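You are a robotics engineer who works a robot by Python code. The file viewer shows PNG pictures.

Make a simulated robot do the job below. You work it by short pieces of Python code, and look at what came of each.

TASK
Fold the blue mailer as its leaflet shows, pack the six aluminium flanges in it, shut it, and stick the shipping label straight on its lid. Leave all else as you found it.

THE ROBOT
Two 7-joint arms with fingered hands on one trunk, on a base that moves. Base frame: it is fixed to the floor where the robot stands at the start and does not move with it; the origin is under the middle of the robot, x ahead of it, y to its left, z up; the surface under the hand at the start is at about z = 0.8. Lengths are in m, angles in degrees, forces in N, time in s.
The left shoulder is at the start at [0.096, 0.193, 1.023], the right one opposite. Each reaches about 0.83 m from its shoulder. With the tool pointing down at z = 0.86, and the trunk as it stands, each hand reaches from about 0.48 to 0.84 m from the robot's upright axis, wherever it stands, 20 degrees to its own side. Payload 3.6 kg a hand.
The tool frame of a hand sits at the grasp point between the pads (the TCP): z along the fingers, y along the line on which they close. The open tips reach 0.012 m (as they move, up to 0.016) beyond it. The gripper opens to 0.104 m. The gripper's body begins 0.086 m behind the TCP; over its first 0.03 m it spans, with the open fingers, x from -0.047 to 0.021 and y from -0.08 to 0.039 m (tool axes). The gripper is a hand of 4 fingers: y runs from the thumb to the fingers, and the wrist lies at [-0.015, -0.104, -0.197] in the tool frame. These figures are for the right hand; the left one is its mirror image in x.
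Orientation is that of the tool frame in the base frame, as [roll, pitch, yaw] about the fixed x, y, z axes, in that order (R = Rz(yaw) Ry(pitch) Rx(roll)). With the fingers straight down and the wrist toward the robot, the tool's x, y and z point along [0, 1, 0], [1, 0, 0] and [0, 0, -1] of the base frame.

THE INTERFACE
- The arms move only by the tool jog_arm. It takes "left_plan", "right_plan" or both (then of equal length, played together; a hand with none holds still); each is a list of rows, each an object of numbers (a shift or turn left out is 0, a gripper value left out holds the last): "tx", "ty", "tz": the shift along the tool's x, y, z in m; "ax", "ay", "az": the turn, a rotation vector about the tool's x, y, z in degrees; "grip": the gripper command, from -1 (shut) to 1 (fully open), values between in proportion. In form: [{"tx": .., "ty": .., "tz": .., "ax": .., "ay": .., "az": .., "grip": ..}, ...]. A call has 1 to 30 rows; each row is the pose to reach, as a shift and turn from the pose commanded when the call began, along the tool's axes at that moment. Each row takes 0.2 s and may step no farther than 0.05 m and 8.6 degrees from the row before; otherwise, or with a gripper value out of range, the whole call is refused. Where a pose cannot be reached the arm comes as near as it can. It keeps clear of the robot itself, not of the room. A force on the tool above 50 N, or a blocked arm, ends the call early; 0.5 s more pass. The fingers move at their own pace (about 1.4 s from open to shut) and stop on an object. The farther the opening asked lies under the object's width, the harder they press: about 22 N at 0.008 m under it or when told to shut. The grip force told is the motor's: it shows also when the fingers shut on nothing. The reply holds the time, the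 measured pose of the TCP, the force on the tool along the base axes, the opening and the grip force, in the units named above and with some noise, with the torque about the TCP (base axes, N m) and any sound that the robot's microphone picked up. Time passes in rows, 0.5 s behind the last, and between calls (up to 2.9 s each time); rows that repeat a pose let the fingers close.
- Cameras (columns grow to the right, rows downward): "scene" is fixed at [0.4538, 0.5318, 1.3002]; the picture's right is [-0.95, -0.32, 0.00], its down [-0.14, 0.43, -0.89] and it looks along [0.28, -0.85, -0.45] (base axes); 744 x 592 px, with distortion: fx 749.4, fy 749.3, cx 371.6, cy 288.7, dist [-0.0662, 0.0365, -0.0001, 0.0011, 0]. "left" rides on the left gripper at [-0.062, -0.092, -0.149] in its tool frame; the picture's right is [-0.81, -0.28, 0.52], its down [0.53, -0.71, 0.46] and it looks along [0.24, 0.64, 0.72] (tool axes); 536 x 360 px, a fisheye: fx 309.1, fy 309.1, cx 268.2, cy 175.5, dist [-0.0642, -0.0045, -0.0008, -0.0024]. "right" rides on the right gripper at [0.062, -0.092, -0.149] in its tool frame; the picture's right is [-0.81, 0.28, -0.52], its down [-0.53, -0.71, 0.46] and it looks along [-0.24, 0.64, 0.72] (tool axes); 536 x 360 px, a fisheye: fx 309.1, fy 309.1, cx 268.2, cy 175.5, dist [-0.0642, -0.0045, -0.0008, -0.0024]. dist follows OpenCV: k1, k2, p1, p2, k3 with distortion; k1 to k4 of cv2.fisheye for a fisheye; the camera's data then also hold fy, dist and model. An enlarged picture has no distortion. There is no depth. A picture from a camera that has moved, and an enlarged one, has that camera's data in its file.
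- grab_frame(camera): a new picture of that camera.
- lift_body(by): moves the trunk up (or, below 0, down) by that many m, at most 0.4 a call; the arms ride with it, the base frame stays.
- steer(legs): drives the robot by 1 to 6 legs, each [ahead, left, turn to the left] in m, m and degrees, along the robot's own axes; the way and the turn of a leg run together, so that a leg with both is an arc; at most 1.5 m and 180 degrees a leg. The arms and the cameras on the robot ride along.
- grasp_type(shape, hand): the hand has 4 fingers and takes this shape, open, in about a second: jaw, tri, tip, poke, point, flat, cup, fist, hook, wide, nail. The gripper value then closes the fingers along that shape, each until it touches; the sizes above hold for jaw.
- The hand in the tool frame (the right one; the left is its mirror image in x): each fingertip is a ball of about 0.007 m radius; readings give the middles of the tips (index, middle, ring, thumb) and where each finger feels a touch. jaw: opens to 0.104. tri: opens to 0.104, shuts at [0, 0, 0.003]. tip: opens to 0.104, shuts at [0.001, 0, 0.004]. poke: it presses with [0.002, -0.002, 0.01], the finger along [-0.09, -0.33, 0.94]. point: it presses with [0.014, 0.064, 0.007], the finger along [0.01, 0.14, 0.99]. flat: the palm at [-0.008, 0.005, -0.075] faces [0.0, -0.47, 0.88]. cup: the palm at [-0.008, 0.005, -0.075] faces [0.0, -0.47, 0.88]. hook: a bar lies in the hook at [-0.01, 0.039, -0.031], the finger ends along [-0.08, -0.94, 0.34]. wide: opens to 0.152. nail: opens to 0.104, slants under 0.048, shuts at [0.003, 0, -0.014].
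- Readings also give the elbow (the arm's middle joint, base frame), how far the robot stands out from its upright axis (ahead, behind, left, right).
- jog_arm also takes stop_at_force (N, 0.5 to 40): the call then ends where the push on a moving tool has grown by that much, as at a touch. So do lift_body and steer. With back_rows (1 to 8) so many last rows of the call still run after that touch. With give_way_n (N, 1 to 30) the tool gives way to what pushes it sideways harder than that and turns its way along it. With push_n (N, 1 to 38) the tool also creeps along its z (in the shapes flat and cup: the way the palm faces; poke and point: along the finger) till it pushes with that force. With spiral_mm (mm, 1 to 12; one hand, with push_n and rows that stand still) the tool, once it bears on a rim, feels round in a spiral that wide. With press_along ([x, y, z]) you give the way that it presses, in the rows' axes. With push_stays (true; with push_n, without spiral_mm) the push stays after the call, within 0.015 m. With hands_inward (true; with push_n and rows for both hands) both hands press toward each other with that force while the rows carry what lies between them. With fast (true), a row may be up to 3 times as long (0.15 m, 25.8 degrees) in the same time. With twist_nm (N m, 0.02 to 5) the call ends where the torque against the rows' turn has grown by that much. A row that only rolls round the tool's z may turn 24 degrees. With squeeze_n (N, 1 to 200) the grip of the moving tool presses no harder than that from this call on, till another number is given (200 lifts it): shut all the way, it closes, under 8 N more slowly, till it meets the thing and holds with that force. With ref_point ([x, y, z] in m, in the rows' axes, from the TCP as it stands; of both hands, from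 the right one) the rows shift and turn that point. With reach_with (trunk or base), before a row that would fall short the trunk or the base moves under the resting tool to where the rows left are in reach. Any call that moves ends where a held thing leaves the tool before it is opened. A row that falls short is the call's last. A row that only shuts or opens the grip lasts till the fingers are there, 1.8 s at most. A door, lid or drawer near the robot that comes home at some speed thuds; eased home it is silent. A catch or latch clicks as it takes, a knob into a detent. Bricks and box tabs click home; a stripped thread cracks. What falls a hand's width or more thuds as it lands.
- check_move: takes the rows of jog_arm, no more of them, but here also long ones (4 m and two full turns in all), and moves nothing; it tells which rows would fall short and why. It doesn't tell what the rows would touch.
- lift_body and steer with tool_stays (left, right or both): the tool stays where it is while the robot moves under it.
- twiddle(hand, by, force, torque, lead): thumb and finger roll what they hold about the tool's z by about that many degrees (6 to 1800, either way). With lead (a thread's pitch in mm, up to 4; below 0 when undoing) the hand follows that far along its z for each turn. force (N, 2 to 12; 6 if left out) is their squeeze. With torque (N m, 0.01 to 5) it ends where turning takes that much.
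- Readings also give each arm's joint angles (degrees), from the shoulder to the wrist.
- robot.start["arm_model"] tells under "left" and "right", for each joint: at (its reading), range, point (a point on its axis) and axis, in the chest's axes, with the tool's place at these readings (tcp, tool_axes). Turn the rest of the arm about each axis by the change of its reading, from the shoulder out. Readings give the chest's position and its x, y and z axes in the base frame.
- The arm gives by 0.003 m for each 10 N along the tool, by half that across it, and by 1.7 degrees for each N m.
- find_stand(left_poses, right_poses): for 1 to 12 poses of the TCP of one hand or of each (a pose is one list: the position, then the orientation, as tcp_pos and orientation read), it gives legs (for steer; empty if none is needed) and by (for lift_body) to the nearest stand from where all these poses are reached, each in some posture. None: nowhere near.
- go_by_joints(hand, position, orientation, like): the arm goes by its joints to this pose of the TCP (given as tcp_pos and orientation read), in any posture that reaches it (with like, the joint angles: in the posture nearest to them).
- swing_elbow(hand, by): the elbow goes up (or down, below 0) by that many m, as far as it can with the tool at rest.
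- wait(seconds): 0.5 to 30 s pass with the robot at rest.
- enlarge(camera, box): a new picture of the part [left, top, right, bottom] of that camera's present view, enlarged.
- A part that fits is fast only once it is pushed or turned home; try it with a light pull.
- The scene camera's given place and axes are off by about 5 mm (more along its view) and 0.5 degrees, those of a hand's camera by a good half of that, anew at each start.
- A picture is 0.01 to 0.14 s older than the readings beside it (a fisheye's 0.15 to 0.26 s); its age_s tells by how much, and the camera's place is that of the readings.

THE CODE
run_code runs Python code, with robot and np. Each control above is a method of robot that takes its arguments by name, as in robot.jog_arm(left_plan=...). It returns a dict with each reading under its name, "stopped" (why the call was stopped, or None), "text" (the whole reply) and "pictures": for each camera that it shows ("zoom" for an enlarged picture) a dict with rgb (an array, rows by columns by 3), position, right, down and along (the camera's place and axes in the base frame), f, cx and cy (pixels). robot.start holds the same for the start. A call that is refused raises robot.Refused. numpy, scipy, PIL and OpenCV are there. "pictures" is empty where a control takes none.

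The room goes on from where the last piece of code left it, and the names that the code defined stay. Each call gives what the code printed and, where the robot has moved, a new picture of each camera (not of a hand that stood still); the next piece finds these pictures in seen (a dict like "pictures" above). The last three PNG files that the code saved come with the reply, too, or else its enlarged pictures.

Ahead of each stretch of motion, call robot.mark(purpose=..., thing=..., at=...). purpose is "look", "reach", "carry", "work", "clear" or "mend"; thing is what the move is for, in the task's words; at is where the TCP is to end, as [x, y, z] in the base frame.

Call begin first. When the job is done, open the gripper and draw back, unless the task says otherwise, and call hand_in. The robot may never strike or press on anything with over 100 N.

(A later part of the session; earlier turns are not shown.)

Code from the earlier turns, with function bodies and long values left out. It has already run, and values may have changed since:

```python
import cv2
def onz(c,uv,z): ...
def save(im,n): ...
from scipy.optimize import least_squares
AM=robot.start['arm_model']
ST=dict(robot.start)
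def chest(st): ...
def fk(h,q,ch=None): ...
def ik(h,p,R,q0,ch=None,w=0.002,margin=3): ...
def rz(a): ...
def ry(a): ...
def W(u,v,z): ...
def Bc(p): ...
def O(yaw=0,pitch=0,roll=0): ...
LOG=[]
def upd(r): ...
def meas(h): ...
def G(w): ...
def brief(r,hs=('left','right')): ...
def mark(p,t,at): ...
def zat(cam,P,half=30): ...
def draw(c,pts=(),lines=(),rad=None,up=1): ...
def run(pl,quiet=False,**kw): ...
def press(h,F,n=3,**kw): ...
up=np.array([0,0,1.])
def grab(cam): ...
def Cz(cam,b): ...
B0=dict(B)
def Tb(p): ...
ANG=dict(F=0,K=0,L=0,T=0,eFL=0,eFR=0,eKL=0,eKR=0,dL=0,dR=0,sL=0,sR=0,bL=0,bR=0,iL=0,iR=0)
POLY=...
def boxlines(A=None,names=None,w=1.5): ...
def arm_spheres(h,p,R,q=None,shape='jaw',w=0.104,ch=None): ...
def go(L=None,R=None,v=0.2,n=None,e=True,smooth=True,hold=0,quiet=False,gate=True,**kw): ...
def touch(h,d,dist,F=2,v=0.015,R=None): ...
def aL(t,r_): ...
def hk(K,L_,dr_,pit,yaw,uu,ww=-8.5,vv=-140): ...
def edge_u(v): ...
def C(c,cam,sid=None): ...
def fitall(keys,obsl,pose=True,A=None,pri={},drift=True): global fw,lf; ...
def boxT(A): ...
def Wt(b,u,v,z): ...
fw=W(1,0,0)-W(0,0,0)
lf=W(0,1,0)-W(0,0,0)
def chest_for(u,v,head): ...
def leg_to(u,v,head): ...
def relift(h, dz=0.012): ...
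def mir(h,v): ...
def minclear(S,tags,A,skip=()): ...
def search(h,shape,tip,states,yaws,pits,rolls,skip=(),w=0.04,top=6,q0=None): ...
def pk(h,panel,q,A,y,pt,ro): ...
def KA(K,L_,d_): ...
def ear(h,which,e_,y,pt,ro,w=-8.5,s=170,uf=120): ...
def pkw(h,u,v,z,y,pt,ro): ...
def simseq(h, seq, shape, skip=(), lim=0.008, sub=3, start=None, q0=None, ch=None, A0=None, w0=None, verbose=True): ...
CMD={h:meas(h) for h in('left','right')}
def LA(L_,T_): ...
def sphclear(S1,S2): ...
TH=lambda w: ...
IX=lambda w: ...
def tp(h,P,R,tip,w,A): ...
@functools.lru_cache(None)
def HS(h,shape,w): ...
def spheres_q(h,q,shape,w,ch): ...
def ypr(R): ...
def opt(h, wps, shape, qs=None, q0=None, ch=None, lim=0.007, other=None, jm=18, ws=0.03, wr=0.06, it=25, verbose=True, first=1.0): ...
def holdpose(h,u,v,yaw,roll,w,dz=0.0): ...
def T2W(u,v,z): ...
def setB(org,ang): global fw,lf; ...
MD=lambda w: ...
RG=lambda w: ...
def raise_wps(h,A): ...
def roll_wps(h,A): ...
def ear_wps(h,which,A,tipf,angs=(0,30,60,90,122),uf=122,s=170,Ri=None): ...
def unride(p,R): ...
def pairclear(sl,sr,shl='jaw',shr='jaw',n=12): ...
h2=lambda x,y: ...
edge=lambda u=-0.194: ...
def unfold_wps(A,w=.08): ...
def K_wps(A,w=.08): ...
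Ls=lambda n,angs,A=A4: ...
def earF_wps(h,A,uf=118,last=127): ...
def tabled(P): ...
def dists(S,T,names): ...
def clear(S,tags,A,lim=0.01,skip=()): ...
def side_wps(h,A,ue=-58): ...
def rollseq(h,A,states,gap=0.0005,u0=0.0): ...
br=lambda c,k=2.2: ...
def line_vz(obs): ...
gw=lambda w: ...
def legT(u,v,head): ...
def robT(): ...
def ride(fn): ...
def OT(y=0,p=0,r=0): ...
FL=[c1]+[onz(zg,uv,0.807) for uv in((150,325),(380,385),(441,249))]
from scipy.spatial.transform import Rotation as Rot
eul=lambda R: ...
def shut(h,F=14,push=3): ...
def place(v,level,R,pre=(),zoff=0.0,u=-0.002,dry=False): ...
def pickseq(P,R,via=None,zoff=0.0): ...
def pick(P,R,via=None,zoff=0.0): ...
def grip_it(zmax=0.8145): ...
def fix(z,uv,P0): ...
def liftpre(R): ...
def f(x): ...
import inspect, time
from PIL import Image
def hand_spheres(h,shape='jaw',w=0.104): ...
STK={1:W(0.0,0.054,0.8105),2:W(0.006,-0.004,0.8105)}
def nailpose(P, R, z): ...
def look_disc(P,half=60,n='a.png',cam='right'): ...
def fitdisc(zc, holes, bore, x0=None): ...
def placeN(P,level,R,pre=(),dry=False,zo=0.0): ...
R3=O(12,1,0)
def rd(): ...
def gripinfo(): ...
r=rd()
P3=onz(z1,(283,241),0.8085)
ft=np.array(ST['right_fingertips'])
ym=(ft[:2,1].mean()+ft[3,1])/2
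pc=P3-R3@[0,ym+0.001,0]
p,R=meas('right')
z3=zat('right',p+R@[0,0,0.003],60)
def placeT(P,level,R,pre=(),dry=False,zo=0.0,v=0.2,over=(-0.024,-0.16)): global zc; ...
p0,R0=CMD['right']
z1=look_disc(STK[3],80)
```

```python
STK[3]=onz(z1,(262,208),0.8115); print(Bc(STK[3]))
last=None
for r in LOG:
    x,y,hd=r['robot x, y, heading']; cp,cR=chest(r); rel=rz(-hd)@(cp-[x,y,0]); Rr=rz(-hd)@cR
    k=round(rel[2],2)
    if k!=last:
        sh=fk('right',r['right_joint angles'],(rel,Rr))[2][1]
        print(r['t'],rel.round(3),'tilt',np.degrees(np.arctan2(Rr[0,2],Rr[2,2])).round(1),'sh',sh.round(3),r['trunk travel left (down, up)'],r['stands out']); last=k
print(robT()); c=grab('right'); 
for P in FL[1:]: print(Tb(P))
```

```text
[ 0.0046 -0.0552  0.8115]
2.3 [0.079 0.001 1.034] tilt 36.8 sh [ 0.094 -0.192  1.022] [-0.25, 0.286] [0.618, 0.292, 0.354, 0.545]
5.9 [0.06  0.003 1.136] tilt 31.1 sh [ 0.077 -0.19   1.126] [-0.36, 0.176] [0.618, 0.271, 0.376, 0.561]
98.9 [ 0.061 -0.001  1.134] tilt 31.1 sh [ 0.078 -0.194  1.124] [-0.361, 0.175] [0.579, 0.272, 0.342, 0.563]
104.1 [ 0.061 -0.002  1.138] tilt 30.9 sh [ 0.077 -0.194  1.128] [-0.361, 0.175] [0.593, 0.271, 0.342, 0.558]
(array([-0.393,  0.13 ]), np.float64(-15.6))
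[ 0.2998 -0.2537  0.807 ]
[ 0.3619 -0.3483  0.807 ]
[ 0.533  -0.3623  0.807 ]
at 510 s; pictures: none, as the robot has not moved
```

```python
x,y,hd=ST['robot x, y, heading']; cp,cR=chest(ST); CREL=(rz(-hd)@(cp-[x,y,0]),rz(-hd)@cR)
def chestT(u,v,head,dz=0.0):
    a=B0['ang']+head; p=CREL[0]+np.array([-0.18*dz,0,dz]); R=ry(-56*dz)@CREL[1]
    return T2W(u,v,0)+rz(a)@p, rz(a)@R
print(chestT(-0.393,0.13,-15.6)[0],cp, np.degrees(np.arctan2(*(ry(5.6)@CREL[1])[[0,2],2])))
rg=np.array(AM['right']['range']); names=list(POLY)
def bestpose(P,ch,yaws,shape='tri',w=0.062,pitch=0.5,roll=0,A=None,q0s=None):
    T=boxT(A or ANG); out=[]
    for yw in yaws:
        R=OT(yw,pitch,roll)
        def f(q):
            p,RR,S,tags=spheres_q('right',q,shape,w,ch); D=dists(S[-6:],T,names); D[-3]+=0.01
            return np.r_[(p-P)*1000,Rot.from_matrix(RR@R.T).as_rotvec()*300,np.maximum(0.015-D.min(0),0)*300,np.maximum(10-np.minimum(q-rg[:,0],rg[:,1]-q),0)*0.4,max(q[1]-75,0)*0.1]
        q0=ik('right',P,R,np.array([20,50,0,90,50,-60,0.]),ch)[0]
        s=least_squares(f,q0,x_scale=20,max_nfev=25); q=s.x
        p,RR,S,tags=spheres_q('right',q,shape,w,ch); D=dists(S,T,names); D[-3]+=0.02; D[len(names)]=1; D[0]=1
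        i,j=np.unravel_index(D.argmin(),D.shape)
        out.append((round(s.cost+max(0.012-D.min(),0)**2*1e5,1),yw,q.round(0).astype(int).tolist(),(names+['table','wall','disp','leaflet'])[i]+'/'+tags[j],round(D.min()*1000)))
    return min(out)
F4,F5,F6=[np.r_[P[:2],0.8115] for P in FL[1:]]
t0=time.time()
for st in[(-0.35,0.04,0,0),(-0.35,0.0,5,0),(-0.35,0.02,15,0),(-0.35,-0.04,10,0.05)]:
    ch=chestT(*st); print(st)
    print('  4',bestpose(F4,ch,[30,50,70,90])); print('  5',bestpose(F5,ch,[0,20,40]))
    for k in(1,2,3): print('  s',k,bestpose(np.r_[STK[k][:2],0.823],ch,[10,40,70]))
print(time.time()-t0)
```

```text
[ 0.2936 -0.1723  1.1393] [ 0.2931 -0.1725  1.1393] 36.476228705159755
(-0.35, 0.04, 0, 0)
  4 (np.float64(0.0), 30, [74, 31, -16, 69, 53, -73, -28], 'leaflet/middle', 36)
  5 (np.float64(0.0), 0, [87, 28, -15, 42, 36, -61, -12], 'leaflet/index', 39)
  s 1 (np.float64(1.0), 10, [63, 28, -60, 138, 12, -105, 60], 'sR/fore', 20)
  s 2 (np.float64(0.0), 70, [48, 38, -26, 130, 61, -84, -18], 'K/curl', 29)
  s 3 (np.float64(4.6), 40, [33, 39, -14, 142, 43, -85, 5], 'bR/thumb', 13)
(-0.35, 0.0, 5, 0)
  4 (np.float64(0.0), 30, [68, 36, -15, 78, 52, -73, -20], 'leaflet/middle', 36)
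  5 (np.float64(0.0), 0, [78, 33, -14, 58, 35, -65, -3], 'leaflet/index', 39)
  s 1 (np.float64(0.8), 10, [25, -15, -29, 136, -27, -99, 4], 'iL/index', 22)
  s 2 (np.float64(0.0), 70, [47, 37, -27, 133, 56, -84, -12], 'K/curl', 29)
  s 3 (np.float64(5.3), 70, [39, 46, -18, 135, 64, -80, -16], 'iR/thumb', 5)
(-0.35, 0.02, 15, 0)
  4 (np.float64(0.0), 30, [52, 51, -3, 83, 62, -69, -19], 'leaflet/middle', 36)
  5 (np.float64(0.0), 0, [64, 48, -5, 64, 44, -64, -2], 'leaflet/index', 39)
  s 1 (np.float64(11.0), 10, [77, 46, -76, 146, 19, -105, 87], 'iL/index', 22)
  s 2 (np.float64(2.5), 70, [27, 49, -7, 140, 61, -77, -11], 'K/curl', 29)
  s 3 (np.float64(8.3), 70, [8, 64, 8, 140, 71, -61, -16], 'iR/thumb', 5)
(-0.35, -0.04, 10, 0.05)
  4 (np.float64(0.0), 30, [58, 36, -14, 78, 50, -66, -18], 'leaflet/middle', 36)
  5 (np.float64(0.0), 0, [67, 34, -12, 59, 33, -60, 2], 'leaflet/index', 39)
  s 1 (np.float64(0.0), 10, [40, 14, -49, 128, -11, -101, 47], 'F/fore', 20)
  s 2 (np.float64(0.0), 70, [38, 34, -29, 128, 47, -77, -12], 'K/curl', 29)
  s 3 (np.float64(2.6), 40, [20, 29, -17, 140, 24, -82, 7], 'bR/thumb', 14)
63.633214235305786
at 510 s; pictures: none, as the robot has not moved
```

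```python
S2=(-0.35,0.04,0)
def drive_sim(h,q,st0,st1,shape,w,n=6,lim=0.04,A=None):
    worst={}
    for t in np.linspace(0,1,n):
        st=np.array(st0)*(1-t)+np.array(st1)*t; ch=chestT(*st); p,R,_,_=fk(h,q,ch); S,tags=arm_spheres(h,p,R,q,shape,w,ch)
        for k,v in clear(S,tags,A or ANG,lim).items():
            if v<worst.get(k,(999,))[0]: worst[k]=(v,round(t,1))
    print(h,'drive',{k:(v[0],float(v[1])) for k,v in worst.items()},'end',Tb(p).round(3)); return p,R
st0=(*robT()[0],robT()[1])
p0,R0=CMD['right']
sR=[(p0+up*0.045,R0,0.064,ANG),(W(-0.008,-0.08,0.90),R0,0.064,ANG),(W(-0.01,-0.2,0.90),O(14,1,0),0.066,ANG),(T2W(0.048,-0.39,0.89),OT(5,1,0),0.066,ANG)]
qR,wst,em=simseq('right',sR,'tri',lim=0.02,w0=0.062,skip=('floor',))
sL=[(W(-0.04,0.255,0.94),O(-60,15,0),0.09,ANG),(W(-0.04,0.27,0.90),O(-85,15,0),0.09,ANG)]
qL,wst,em=simseq('left',sL,'jaw',lim=0.02,w0=0.09)
pe,Re=drive_sim('right',qR,st0,S2,'tri',0.066); drive_sim('left',qL,st0,S2,'jaw',0.09)
ch=chestT(*S2)
for yw in(20,30,40):
    R4=OT(yw,0.5,0)
    s4=[(F4+up*0.05-lf*0.03,R4,0.066,ANG),(F4+up*0.008,R4,0.066,ANG)]
    q4,_,_=simseq('right',s4,'tri',lim=0.03,w0=0.066,skip=('table',),start=(pe,Re),q0=qR,ch=ch)
    for k,yb in((1,45),(2,60),(2,80),(3,70)):
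        R=O(yb,0.5,0); pc=np.r_[STK[k][:2],0.8226]; b=Bc(pc)
        s5=[(T2W(0.27,-0.32,0.825),R4,0.047,ANG),(T2W(0.10,-0.30,0.825),OT(35,.5,0),0.047,ANG),(W(0.01,-0.19,0.83),R,0.047,ANG),(W(0.0,-0.16,0.903),R,0.047,ANG),(W(b[0]-0.004,b[1]-0.006,0.903),R,0.047,ANG),(pc+up*0.04,R,0.047,ANG),(pc,R,0.047,ANG)]
        print('  ',yw,k,yb,end=' '); simseq('right',s5,'trid',lim=0.015,w0=0.047,skip=('table','floor'),start=(F4,R4),q0=q4,ch=ch)
```

```text
right ikerr 0.0000 [62, 55, -11, 92, 67, -75, -12] {'middle/K': (18, 0.3), 'middle/L': (18, 0.3), 'curl/bR': (16, 0.3), 'curl/iR': (16, 0.3), 'thumb/eFR': (16, 2.3), 'thumb/sR': (14, 2.3), 'middle/bR': (13, 2.3), 'thumb/bR': (14, 2.3), 'middle/iR': (13, 2.3), 'thumb/iR': (15, 2.2), 'middle/eKR': (16, 2.3), 'middle/sR': (13, 2.3), 'index/bR': (14, 2.5), 'index/iR': (14, 2.5), 'index/eKR': (19, 2.5), 'index/sR': (14, 2.5)}
left ikerr 0.0005 [54, 84, -33, 120, 125, -53, -63] {}
right drive {'drum/wall': (31, 0.0), 'fore/wall': (30, 0.6), 'elbow/wall': (26, 1.0)} end [ 0.215 -0.342  0.89 ]
left drive {} end [0.038 0.252 0.9  ]
right ikerr 0.0000 [74, 37, -25, 75, 52, -68, -11] {'cam/dR': (28, 2.0)}
   20 1 45 right ikerr 0.0216 [-63, 139, 68, 137, 31, -63, 78] {'elbow/wall': (-23, 4.1), 'disc/bR': (15, 4.2), 'disc/iR': (15, 4.2), 'index/bL': (11, 6.7), 'index/iL': (11, 6.7), 'index/eKL': (14, 6.7)}
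   20 2 60 right ikerr 0.0081 [49, 43, -33, 137, 47, -79, 8] {'elbow/wall': (-11, 4.1), 'index/sR': (13, 3.3), 'index/bR': (13, 3.3), 'disc/bR': (15, 4.3), 'disc/iR': (15, 4.3)}
   20 2 80 right ikerr 0.0000 [53, 44, -33, 130, 64, -77, -15] {'elbow/wall': (-12, 4.0), 'index/sR': (13, 3.3), 'index/bR': (13, 3.3), 'disc/bR': (15, 4.4), 'disc/iR': (15, 4.4)}
   20 3 70 right ikerr 0.0000 [42, 52, -23, 135, 63, -73, -10] {'elbow/wall': (-11, 4.2), 'index/sR': (12, 3.3), 'index/bR': (12, 3.3), 'disc/bR': (15, 4.5), 'disc/iR': (15, 4.5), 'thumb/bR': (10, 7.0), 'thumb/iR': (10, 7.0)}
right ikerr 0.0000 [76, 36, -25, 69, 59, -70, -25] {}
   30 1 45 right ikerr 0.0216 [-63, 139, 68, 137, 31, -63, 78] {'elbow/wall': (-23, 4.1), 'disc/bR': (15, 4.2), 'disc/iR': (15, 4.2), 'index/bL': (11, 6.7), 'index/iL': (11, 6.7), 'index/eKL': (14, 6.7)}
   30 2 60 right ikerr 0.0081 [49, 43, -33, 137, 47, -79, 8] {'elbow/wall': (-9, 4.1), 'index/sR': (13, 3.3), 'index/bR': (13, 3.3), 'disc/bR': (15, 4.3), 'disc/iR': (15, 4.3)}
   30 2 80 right ikerr 0.0000 [53, 43, -33, 130, 64, -78, -15] {'elbow/wall': (-10, 4.0), 'index/sR': (13, 3.3), 'index/bR': (13, 3.3), 'disc/bR': (15, 4.4), 'disc/iR': (15, 4.4)}
   30 3 70 right ikerr 0.0000 [41, 52, -22, 135, 63, -73, -10] {'elbow/wall': (-9, 4.2), 'index/sR': (12, 3.3), 'index/bR': (12, 3.3), 'disc/bR': (15, 4.5), 'disc/iR': (15, 4.5), 'thumb/bR': (10, 7.0), 'thumb/iR': (10, 7.0)}
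right ikerr 0.0000 [79, 35, -24, 63, 65, -73, -39] {}
   40 1 45 right ikerr 0.0216 [64, 37, -56, 137, 29, -86, 39] {'elbow/wall': (-22, 4.1), 'disc/bR': (15, 4.2), 'disc/iR': (15, 4.2), 'index/bL': (11, 6.7), 'index/iL': (11, 6.7), 'index/eKL': (14, 6.7)}
   40 2 60 right ikerr 0.0081 [48, 42, -33, 137, 47, -79, 8] {'elbow/wall': (-6, 4.1), 'index/sR': (13, 3.3), 'index/bR': (13, 3.3), 'disc/bR': (15, 4.3), 'disc/iR': (15, 4.3)}
   40 2 80 right ikerr 0.0000 [52, 43, -32, 130, 63, -78, -15] {'elbow/wall': (-7, 4.0), 'index/sR': (13, 3.3), 'index/bR': (13, 3.3), 'disc/bR': (15, 4.4), 'disc/iR': (15, 4.4)}
   40 3 70 right ikerr 0.0000 [41, 51, -21, 135, 63, -74, -10] {'elbow/wall': (-6, 4.0), 'index/sR': (12, 3.3), 'index/bR': (12, 3.3), 'disc/bR': (15, 4.5), 'disc/iR': (15, 4.5), 'thumb/bR': (10, 7.0), 'thumb/iR': (10, 7.0)}
at 510 s; pictures: none, as the robot has not moved
```

```python
def swing(h,q,by,ch=None):
    p,R,pts,_=fk(h,q,ch); z=pts[3][2]+by
    def f(x):
        pp,RR,pt,_=fk(h,x,ch); return np.r_[(pp-p)*100,Rot.from_matrix(RR@R.T).as_rotvec()*20,(pt[3][2]-z)*10,(x-q)*1e-4]
    return least_squares(f,q,x_scale=30).x
F5=np.r_[FL[2][:2],0.8115]
def carry_seq(P,R4,k,yb,level):
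    R=O(yb,0.5,0); pc=np.r_[STK[k][:2],0.8146+0.008*level]; b=Bc(pc); t=Tb(P); Rm=Rot.from_matrix([R4,R]).mean([1,1.5]).as_matrix()
    return [(T2W(t[0]-0.04,-0.315,0.823),R4,0.047,ANG),(T2W(0.12,-0.29,0.823),Rm,0.047,ANG),(W(0.012,-0.185,0.826),R,0.047,ANG)],[(W(0.006,-0.165,0.902),R,0.047,ANG),(W(b[0]-0.002,b[1]-0.008,0.903),R,0.047,ANG),(pc+up*0.04,R,0.047,ANG),(pc,R,0.047,ANG)]
for S2,by in[((-0.355,0.07,0),0),((-0.355,0.07,0),-0.06),((-0.35,0.06,-4),-0.06),((-0.35,0.08,-4),0)]:
    print('=====',S2,by); ch=chestT(*S2); q=swing('right',qR,by) if by else qR
    pe,Re=drive_sim('right',q,st0,S2,'tri',0.066)
    for P,yw,lev in((F4,25,1),(F5,-5,2)):
        R4=OT(yw,0.5,0)
        if lev==1: s4=[(P+up*0.05-lf*0.03,R4,0.066,ANG),(P+up*0.008,R4,0.066,ANG)]
        else: s4=[(W(0.0,-0.01,0.9),Re,.066,ANG),(W(0.01,-0.18,0.9),Re,.066,ANG),(T2W(0.2,-0.33,0.87),OT(30,0.5,0),.066,ANG),(P+up*0.04,R4,0.066,ANG),(P+up*0.008,R4,0.066,ANG)]
        q,_,_=simseq('right',s4,'tri',lim=0.02,w0=0.066,skip=('table','floor'),start=(pe,Re),q0=q,ch=ch)
        a,b=carry_seq(P,R4,2,85,lev); q,_,_=simseq('right',a+b,'trid',lim=0.013,w0=0.047,skip=('table','floor'),start=(P,R4),q0=q,ch=ch); pe,Re=b[-1][:2]
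```

```text
===== (-0.355, 0.07, 0) 0
right drive {'drum/wall': (31, 0.0)} end [ 0.21  -0.312  0.89 ]
right ikerr 0.0000 [77, 37, -23, 66, 58, -68, -23] {}
right ikerr 0.0000 [51, 46, -28, 127, 72, -78, -26] {'index/sR': (9, 3.3), 'middle/sR': (10, 3.3), 'index/bR': (9, 3.3), 'middle/bR': (10, 3.3)}
right ikerr 0.0000 [92, 30, -24, 35, 41, -57, -9] {'thumb/bR': (14, 1.5), 'thumb/iR': (17, 1.5), 'thumb/sR': (14, 1.5), 'middle/sR': (13, 1.9), 'index/bR': (14, 1.9), 'middle/bR': (13, 1.9), 'index/iR': (16, 1.9), 'middle/iR': (15, 1.8), 'middle/eKR': (19, 1.9), 'index/sR': (14, 1.9), 'middle/dR': (16, 2.3), 'index/dR': (18, 2.4)}
right ikerr 0.0000 [52, 47, -28, 127, 73, -78, -24] {'index/sR': (9, 3.3), 'middle/sR': (10, 3.3), 'index/bR': (9, 3.3), 'middle/bR': (10, 3.3)}
===== (-0.355, 0.07, 0) -0.06
right drive {'drum/wall': (32, 0.0)} end [ 0.21  -0.312  0.89 ]
right ikerr 0.0000 [74, 25, -2, 66, 41, -79, -32] {'fore/dR': (12, 2.0)}
right ikerr 0.0000 [43, 28, -11, 127, 63, -98, -34] {'index/sR': (9, 3.3), 'middle/sR': (10, 3.3), 'index/bR': (9, 3.3), 'middle/bR': (10, 3.3)}
right ikerr 0.0000 [91, 26, -7, 35, 28, -59, -14] {'thumb/bR': (14, 1.5), 'thumb/iR': (17, 1.5), 'thumb/sR': (14, 1.5), 'middle/sR': (13, 1.9), 'index/bR': (14, 1.9), 'middle/bR': (13, 1.9), 'index/iR': (16, 1.9), 'middle/iR': (15, 1.8), 'middle/eKR': (19, 1.9), 'index/sR': (14, 1.9), 'middle/dR': (16, 2.3), 'index/dR': (18, 2.4)}
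right ikerr 0.0000 [45, 34, -15, 127, 67, -92, -30] {'index/sR': (9, 3.3), 'middle/sR': (10, 3.3), 'index/bR': (9, 3.3), 'middle/bR': (10, 3.3)}
===== (-0.35, 0.06, -4) -0.06
right drive {'drum/wall': (32, 0.0)} end [ 0.187 -0.361  0.89 ]
right ikerr 0.0000 [76, 21, -6, 65, 40, -78, -31] {'fore/dR': (14, 2.0)}
right ikerr 0.0000 [47, 24, -18, 125, 61, -98, -33] {'index/sR': (9, 3.3), 'middle/sR': (10, 3.3), 'index/bR': (9, 3.3), 'middle/bR': (10, 3.3)}
right ikerr 0.0000 [93, 21, -10, 32, 26, -58, -13] {'thumb/bR': (14, 1.5), 'thumb/iR': (17, 1.5), 'thumb/sR': (14, 1.5), 'middle/sR': (13, 1.9), 'index/bR': (14, 1.9), 'middle/bR': (13, 1.9), 'index/iR': (16, 1.9), 'middle/iR': (15, 1.8), 'middle/eKR': (19, 1.9), 'index/sR': (14, 1.9), 'middle/dR': (16, 2.3), 'index/dR': (18, 2.4)}
right ikerr 0.0000 [50, 30, -22, 126, 64, -94, -29] {'index/sR': (9, 3.3), 'middle/sR': (10, 3.3), 'index/bR': (9, 3.3), 'middle/bR': (10, 3.3)}
===== (-0.35, 0.08, -4) 0
right drive {'drum/wall': (31, 0.0), 'fore/wall': (40, 0.2)} end [ 0.187 -0.341  0.89 ]
right ikerr 0.0000 [80, 33, -26, 62, 58, -68, -26] {}
right ikerr 0.0000 [54, 43, -31, 125, 72, -80, -28] {'index/sR': (9, 3.3), 'middle/sR': (10, 3.3), 'index/bR': (9, 3.3), 'middle/bR': (10, 3.3)}
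right ikerr 0.0000 [100, 24, -28, 22, 43, -52, -15] {'thumb/bR': (14, 1.5), 'thumb/iR': (17, 1.5), 'thumb/sR': (14, 1.5), 'middle/sR': (13, 1.9), 'index/bR': (14, 1.9), 'middle/bR': (13, 1.9), 'index/iR': (16, 1.9), 'middle/iR': (15, 1.8), 'middle/eKR': (19, 1.9), 'index/sR': (14, 1.9), 'middle/dR': (16, 2.3), 'index/dR': (18, 2.4)}
right ikerr 0.0000 [57, 45, -33, 125, 73, -79, -26] {'index/sR': (9, 3.3), 'middle/sR': (10, 3.3), 'index/bR': (9, 3.3), 'middle/bR': (10, 3.3)}
at 510 s; pictures: none, as the robot has not moved
```

```python
S2=(-0.355,0.07,0)
mark('reach','aluminium flange',F4)
sR[-1]=(T2W(0.048,-0.385,0.885),OT(8,1,0),0.066,ANG)
go(R=[(x[0],x[1],G(x[2])) for x in sR],L=[x[:2] for x in sL],v=0.22,squeeze_n=200)
leg=legT(*S2); print(leg)
r=upd(robot.steer(legs=[leg])); brief(r); print(robT())
for h in('left','right'): CMD[h]=meas(h)
c=grab('right'); a=np.linspace(0,6.283,25)
rings=lambda Ps:[[np.r_[P[:2],0.8085]+0.0265*np.array([np.cos(t),np.sin(t),0]) for t in a] for P in Ps]
save(draw(c,[],boxlines(ANG,['floor','F','K','sR','L','dR','T'])+rings([F4,F5,F6]),up=2),'a.png')
cl=grab('left'); save(draw(cl,[],boxlines(ANG,['floor','F','K','sR','sL','L','dR','dL','T']),up=2),'b.png')
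```

```text
L uvz [-39.9 271.7 900.2] ypr [-84.8  15.2   0. ] F [0.4 0.1 0.4] w 0.0881 gf 0.1 q [54, 83, -32, 119, 126, -53, -64] elb [-0.28  0.58  1.09]
R uvz [  75.  -336.6  885.8] ypr [17.7  0.8 -0.1] F [-0.5 -0.2 -0.1] w 0.0652 gf 0.0 q [63, 56, -13, 90, 69, -74, -15] elb [-0.3  -0.37  0.99]
  t | 512.4 | left joints allow a turn about the tool's z of: [160.0, -30.0] | right joints allow a turn about the tool's z of: [190.0, -80.0]
[0.046326485014944206, -0.05416616673175455, 15.566889056592176]
L uvz [-54.3 324.2 898.9] ypr [-69.4  15.2  -0. ] F [-0.1 -0.4 -0.2] w 0.0881 gf 0.1 q [54, 84, -32, 120, 126, -53, -64] elb [-0.37  0.56  1.09]
R uvz [ 218.4 -231.   886.2] ypr [33.1  0.9 -0.2] F [-0.1 -0.3 -0.9] w 0.0652 gf 0.0 q [63, 56, -13, 91, 69, -74, -15] elb [-0.13 -0.36  0.99]
  t | 514.0
(array([-0.359,  0.072]), np.float64(-0.1))
at 514 s; pictures: scene, right, left, a.png, b.png
```

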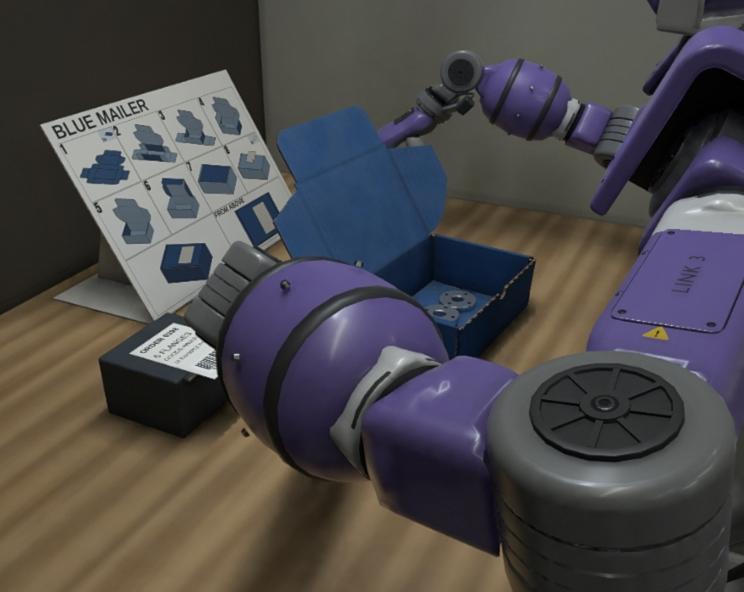

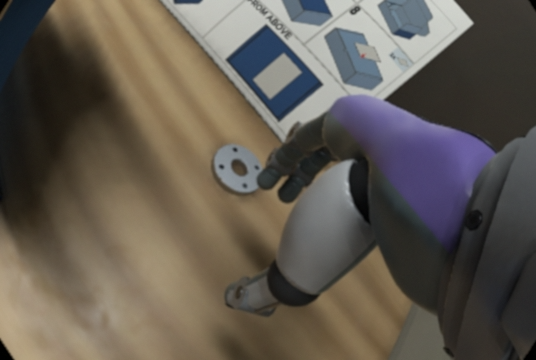

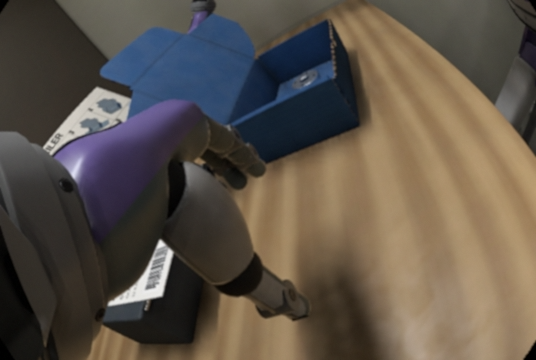

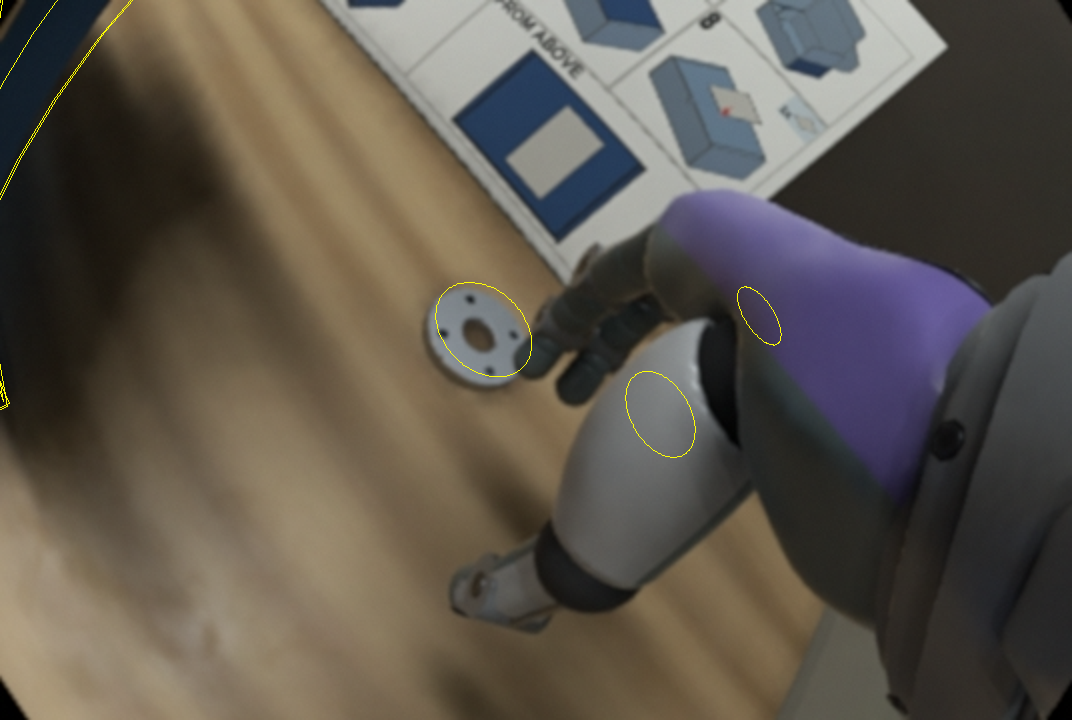

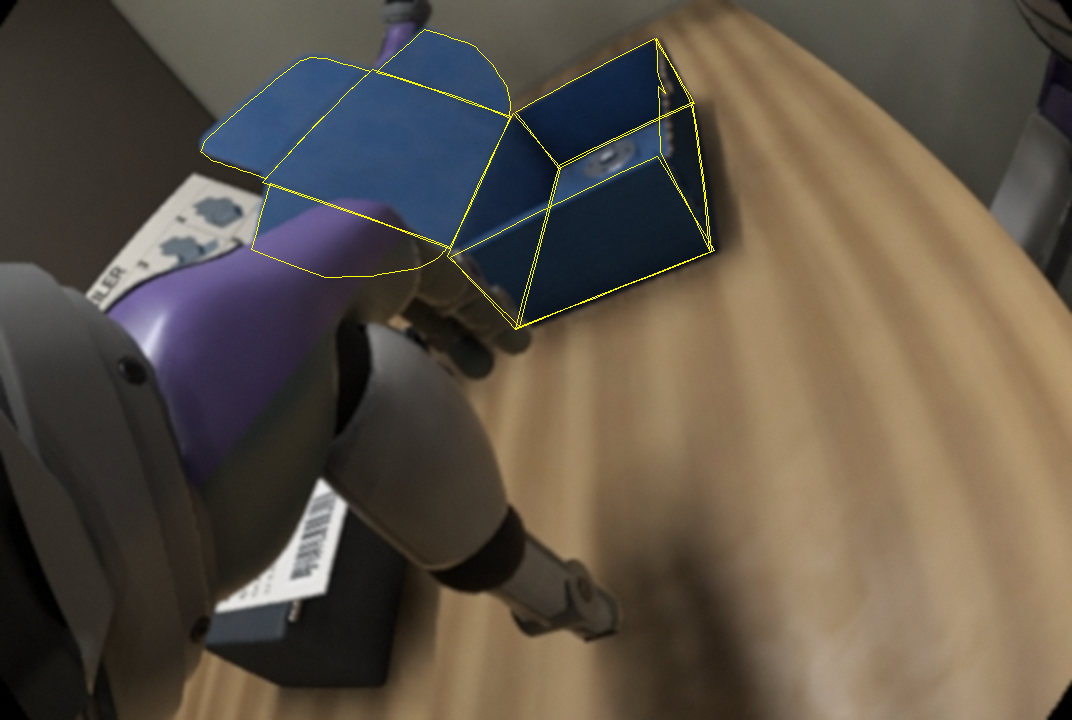

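```python
zA=Cz('right',[215,5,335,125]); zB=Cz('right',[310,5,430,125])
Image.fromarray(np.hstack([br(zA,1.4),br(zB,1.4)])).resize((2144,1072),Image.LANCZOS).save('a.png')
z1=look_disc(F4,45,'b.png'); LEAF=(zA,zB)
zs=Cz('scene',[200,170,310,280]); save(br(zs,1.5),'c.png')
```

```text
at 514 s; pictures: b.png, c.png
```

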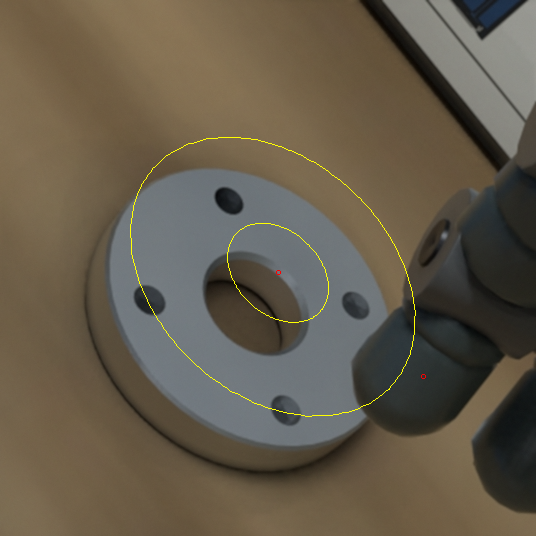

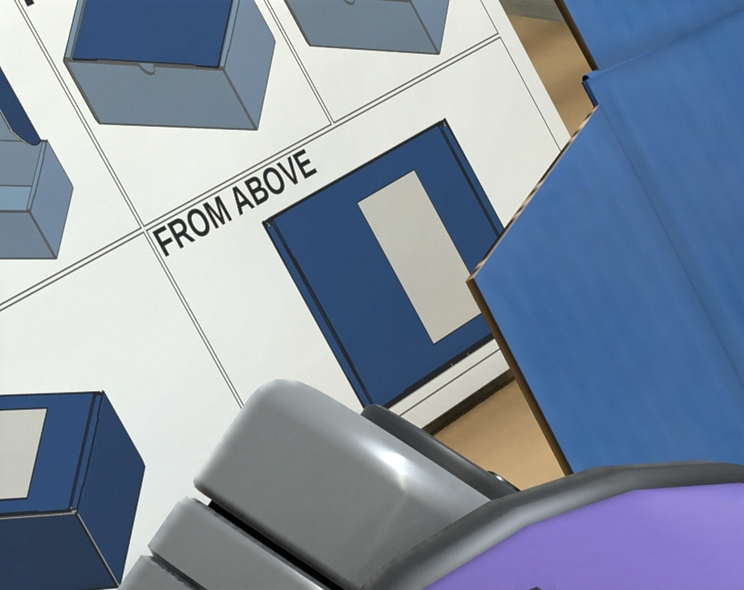

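View /tmp/a.png

```text
The path /tmp/a.png does not exist. Please provide a valid path.
```

```python
Image.fromarray(br(zA,1.4)).resize((1072,1072),Image.LANCZOS).save('leafA.png')
Image.fromarray(br(zB,1.4)).resize((1072,1072),Image.LANCZOS).save('leafB.png')
```

```text
at 514 s; pictures: leafA.png, leafB.png
```

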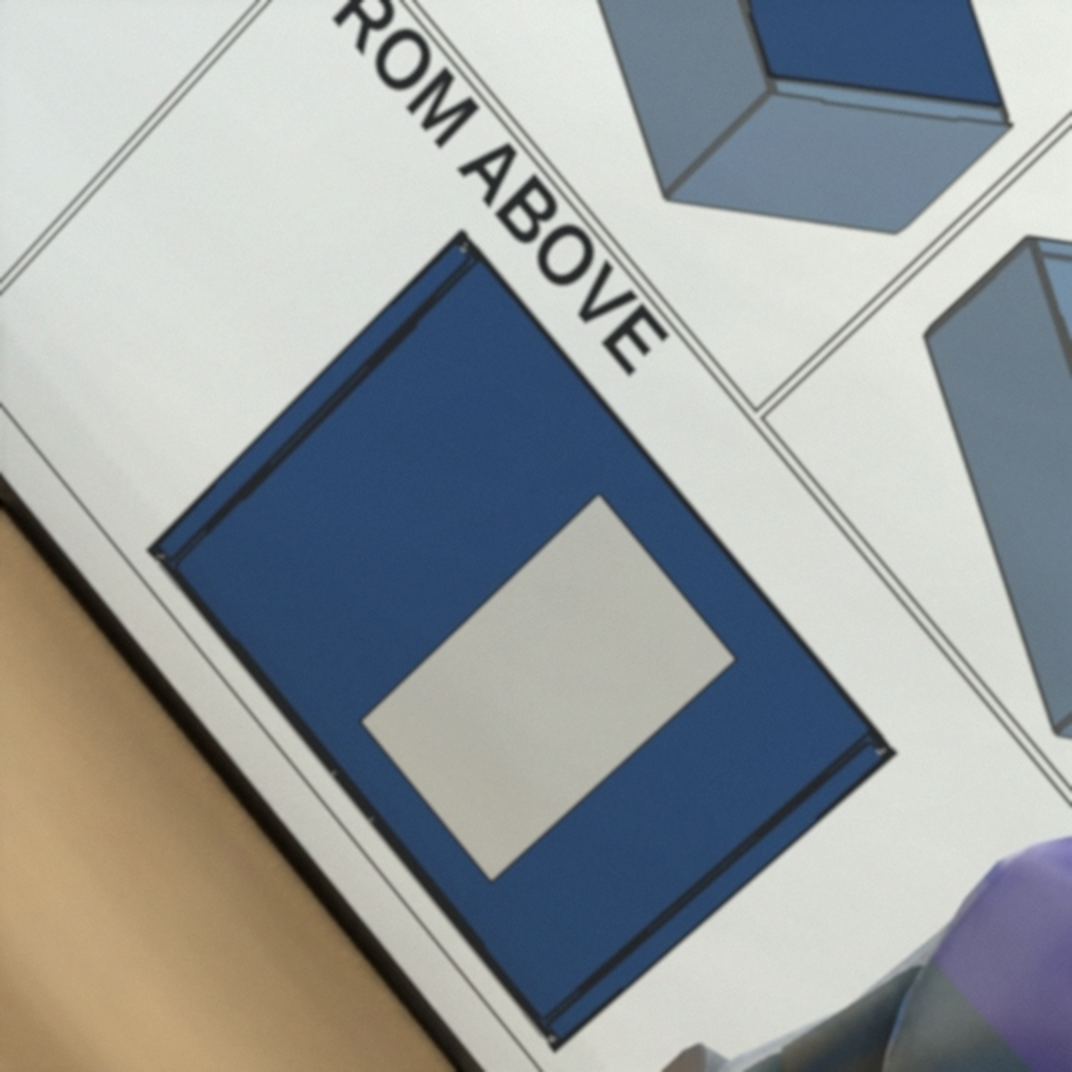

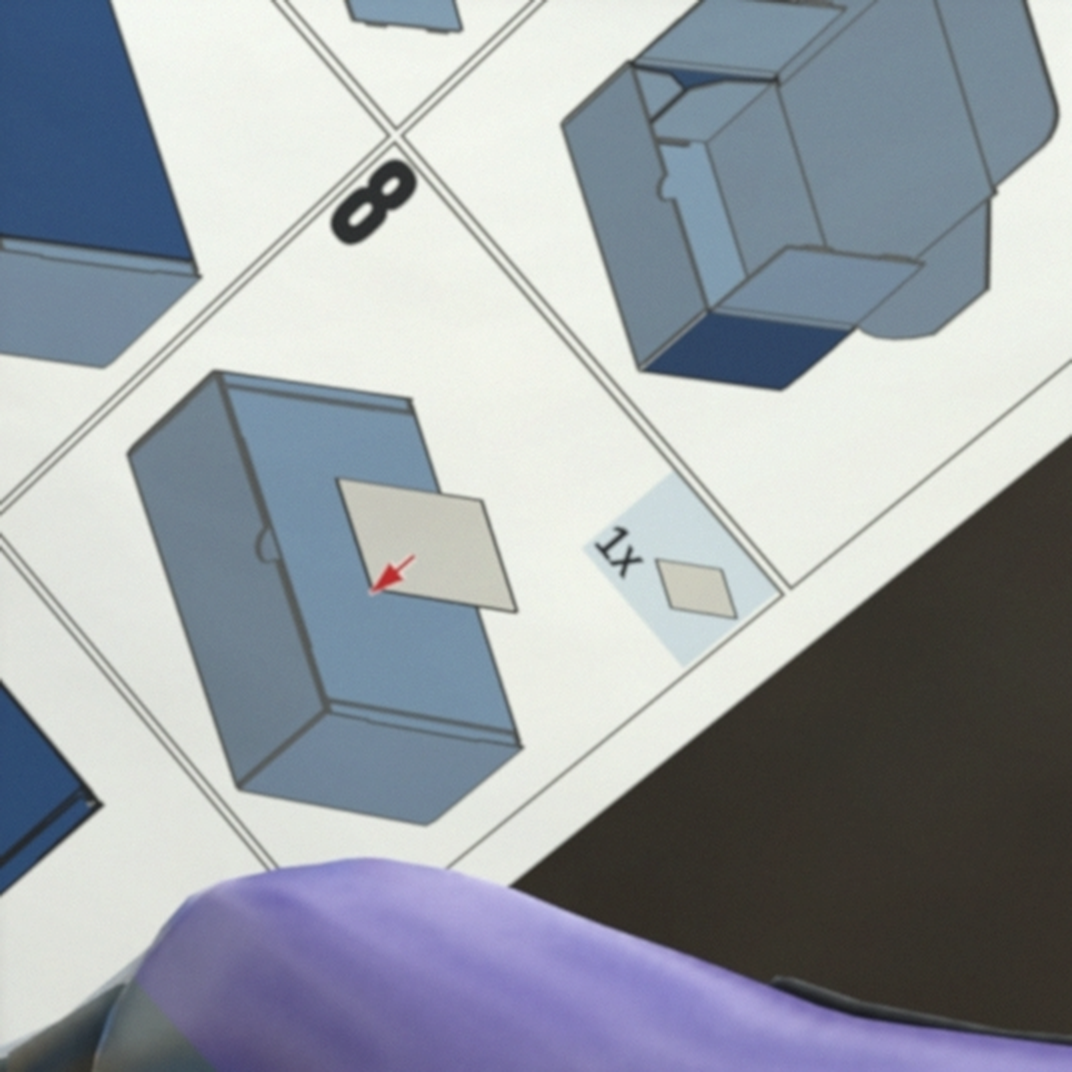

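```python
Hh=cv2.getPerspectiveTransform(np.float32([(462,231),(896,753),(555,1051),(148,550)]),np.float32([(77.5,120),(77.5,-120),(-77.5,-120),(-77.5,120)]))
LB=cv2.perspectiveTransform(np.float32([[(599,494),(735,659),(492,883),(361,721)]]),Hh)[0]; print(LB.round(1),LB.mean(0))
P4=onz(z1,(256,304),0.8085); print(Tb(P4)); dd=P4-np.r_[F4[:2],0.8085]
R4=OT(25,0.4,0); pc=np.r_[P4[:2],0.8195]+R4@[0,0.0005,0]
seq=[(pc+up*0.04-lf*0.02-fw*0.01,R4,0.064,ANG),(pc,R4,0.064,ANG)]
q,wst,em=simseq('right',seq,'tri',lim=0.02,w0=0.066,skip=('table',)); assert em<0.001 and all(x[0]>=6 for x in wst.values())
mark('reach','aluminium flange',np.r_[P4[:2],0.811])
go(R=[x[:2] for x in seq],v=0.18)
z1=look_disc(P4); print(ST['right_fingertips'])
```

```text
[[ 56.7  18. ]
 [ 56.5 -57.9]
 [-57.  -58.7]
 [-56.7  18.1]] [ -0.1029 -20.106 ]
[ 0.294  -0.2556  0.8085]
right ikerr 0.0000 [77, 38, -24, 66, 59, -68, -24] {}
R uvz [ 295.  -165.   818.1] ypr [34.8  0.3 -0.1] F [0.5 1.3 0.1] w 0.0652 gf 0.1 q [76, 38, -24, 67, 59, -68, -23] elb [-0.06 -0.28  0.97]
  t | 515.4 | right joints allow a turn about the tool's z of: [130.0, -40.0]
[[0.008, 0.0395, 0.004], [-0.0084, 0.0396, 0.0036], [-0.0249, -0.0065, -0.0548], [-0.0001, -0.0405, 0.0033]]
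at 515 s; pictures: scene, right, a.png
```

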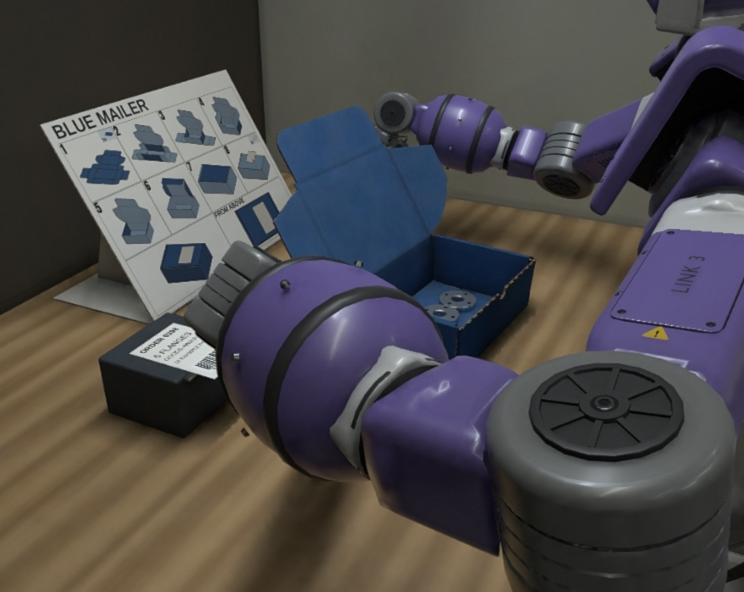

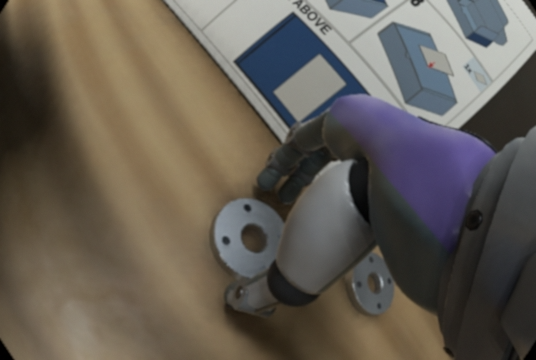

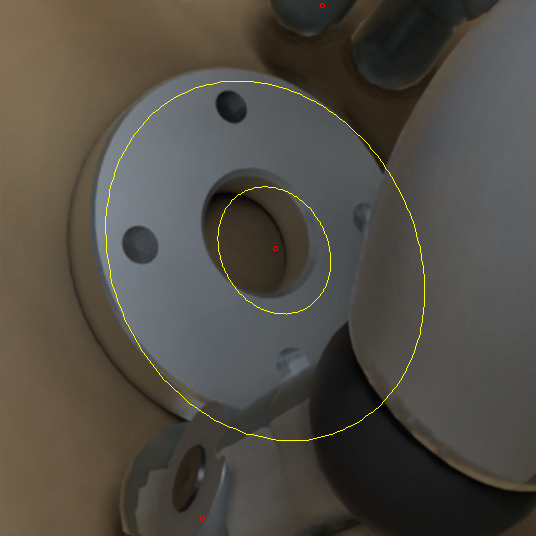

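```python
def gripT(P,R):
    p0,R0=meas('right'); print('disc in tool',((P-p0)@R0*1000).round(1))
    pc=P-R@[0.001,-0.0015,0]; pc[2]=0.8145
    go(R=[(pc,R,G(0.058))],n=2,e=False,quiet=True)
    r=press('right',12,n=5); gripinfo()
    assert meas('right')[0][2]<0.8135
    run({'right_plan':[{'grip':G(0.036)}]},squeeze_n=9,push_n=12); gripinfo()
P4=onz(z1,(261,233),0.8085); gripT(P4,R4)
p,R=meas('right'); z3=zat('right',p+R@[0,0,0.003],60); save(br(z3,1.5),'a.png')
```

```text
disc in tool [2.7 1.1 9.6]
R uvz [ 296.3 -161.5  810.7] ypr [34.5  0.5 -0.1] F [ 0.7  0.4 11.9] w 0.0581 gf 0.0 q [76, 38, -25, 66, 59, -67, -24] elb [-0.07 -0.28  0.97]
  t | 517.8 | left_mean force: [0.11, 0.2, 0.09] | right_mean force: [0.26, 0.14, 9.62] | right_touch: [-, [-0.0117, 0.0359, 0.0123], -, [0.0035, -0.0421, 0.0107]] | right joints allow a turn about the tool's z of: [130.0, -30.0]
ballz [6.9 7.6 7.1] bally [ 36.3  36.6 -37.4] rel [None, [-0.7, 8.9], None, [-4.7, 7.4]]
R uvz [ 294.9 -161.6  811.3] ypr [34.8  0.1 -0.1] F [-3.2 -1.7 12.2] w 0.0499 gf 8.8 q [76, 38, -25, 66, 59, -67, -24] elb [-0.06 -0.28  0.97]
  t | 518.5 | right_touch: [[0.0124, 0.0313, 0.0123], [-0.006, 0.0243, 0.0034], -, [0.0038, -0.0396, 0.0113]] | right joints allow a turn about the tool's z of: [130.0, -30.0]
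ballz [7.5 6.6 8.2] bally [ 30.1  29.8 -36. ] rel [[1.2, 8.5], [-5.5, -1.4], None, [-3.6, 8.3]]
at 518 s; pictures: scene, right, a.png
```

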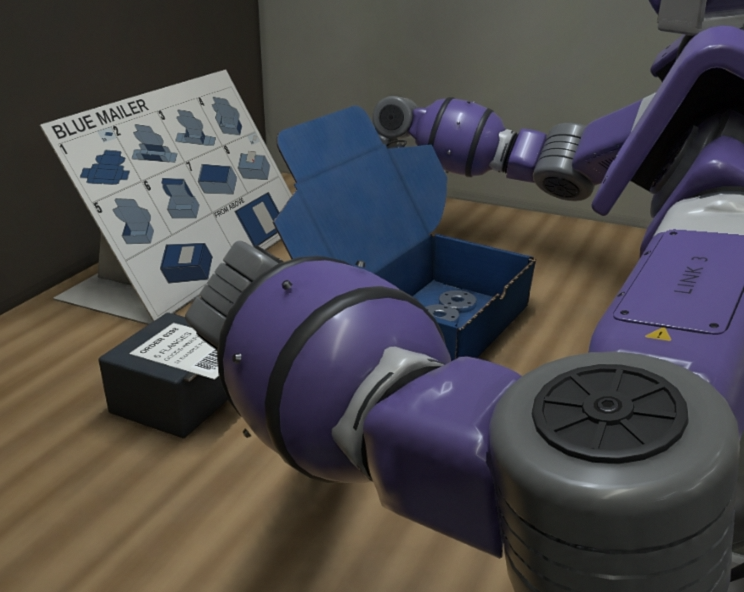

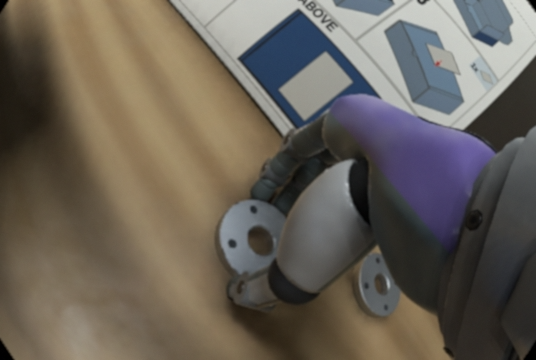

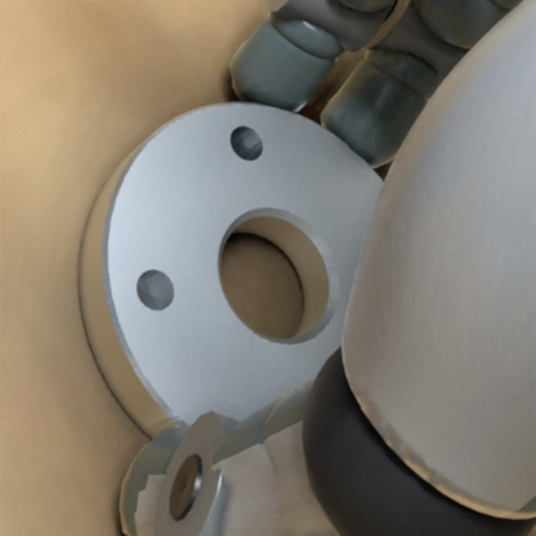

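```python
run({'right_plan':[{'grip':G(0.03)}]*3},squeeze_n=11,push_n=8); gripinfo()
p,R=meas('right'); z3=zat('right',p+R@[0,0,0.003],60); save(br(z3,1.5),'a.png')
```

```text
R uvz [ 296.6 -162.2  811.3] ypr [34.8  0.5  0. ] F [-0.1 -1.8  7. ] w 0.0453 gf 11.2 q [76, 38, -24, 66, 59, -67, -24] elb [-0.06 -0.28  0.97]
  t | 519.2 | left_mean force: [-0.02, 0.26, -0.05] | right_mean force: [-2.89, -0.16, 9.75] | right_touch: [[0.0091, 0.0244, 0.0061], [-0.0079, 0.0237, 0.0033], -, [0.0021, -0.0318, 0.0064]] | right joints allow a turn about the tool's z of: [130.0, -30.0]
ballz [7.3 6.9 7.9] bally [ 27.1  27.6 -33.4] rel [[-2.7, 1.9], [-3.9, -1.3], None, [1.6, 3.3]]
at 519 s; pictures: scene, right, a.png
```

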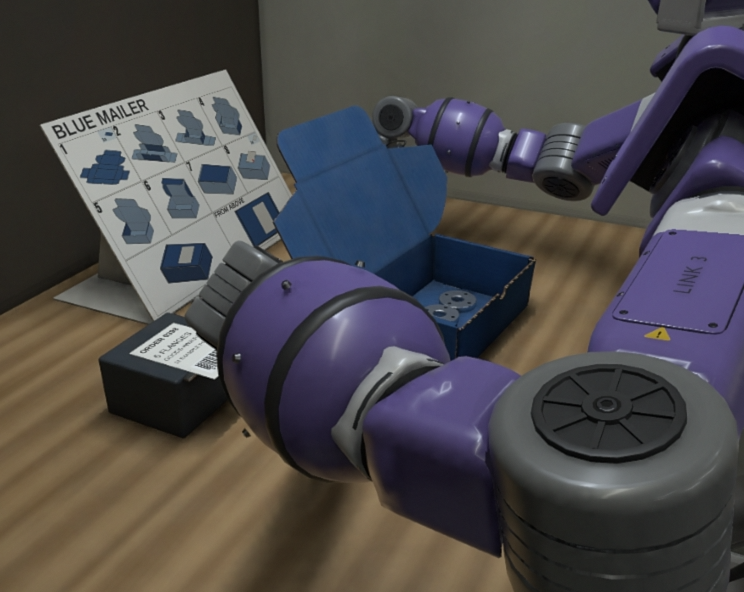

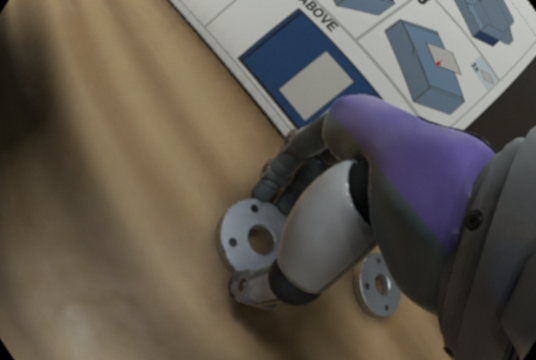

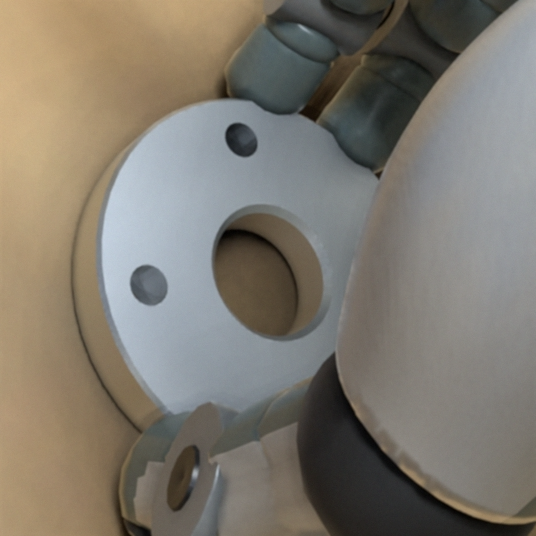

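```python
def low_carry(first,Rend,v=0.2,sq=4):
    p0,R0=CMD['right']; Rm=Rot.from_matrix([R0,Rend]).mean([1,1.5]).as_matrix()
    seq=[(p0+up*0.010,R0,0.047,ANG)]+[(T2W(a,b,0.822),R0,0.047,ANG) for a,b in first]+[(T2W(0.12,-0.295,0.822),Rm,0.047,ANG),(W(0.012,-0.195,0.824),Rend,0.047,ANG)]
    q,wst,em=simseq('right',seq,'trid',lim=0.02,w0=0.047,skip=('table',)); assert em<0.001 and all(x[0]>=8 for x in wst.values())
    mark('carry','aluminium flange',W(0.006,-0.004,0.823))
    go(R=[x[:2] for x in seq],v=v,squeeze_n=sq); gripinfo()
R85=O(85,0.4,0)
low_carry([(0.25,-0.295)],R85)
p,R=meas('right'); z4=zat('right',p+R@[0,0,0.003],60); save(np.hstack([br(z3,1.5),br(z4,1.5)]),'a.png')
c=grab('right'); save(draw(c,[],boxlines(ANG,['floor','F','K','sR','iR','L','dR','T'])+rings([STK[1],STK[2],STK[3]]),up=2),'b.png')
```

```text
right ikerr 0.0000 [17, 64, 11, 115, 97, -77, -59] {}
R uvz [  10.1 -193.6  818.1] ypr [85.   0.4 -0.2] F [-0.7  0.6 -1. ] w 0.0478 gf 4.1 q [15, 66, 11, 115, 98, -74, -60] elb [-0.25 -0.41  1.01]
  t | 521.8 | right_touch: [[0.0076, 0.0238, 0.0042], [-0.006, 0.0258, 0.0043], -, [-0.0001, -0.028, 0.0043]] | right joints allow a turn about the tool's z of: [80.0, -160.0]
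ballz [14.  15.  14.8] bally [ 29.5  30.3 -33.4] rel [[-5.7, -0.1], [-4.5, 1.0], None, [5.4, 1.2]]
at 522 s; pictures: scene, right, a.png, b.png
```

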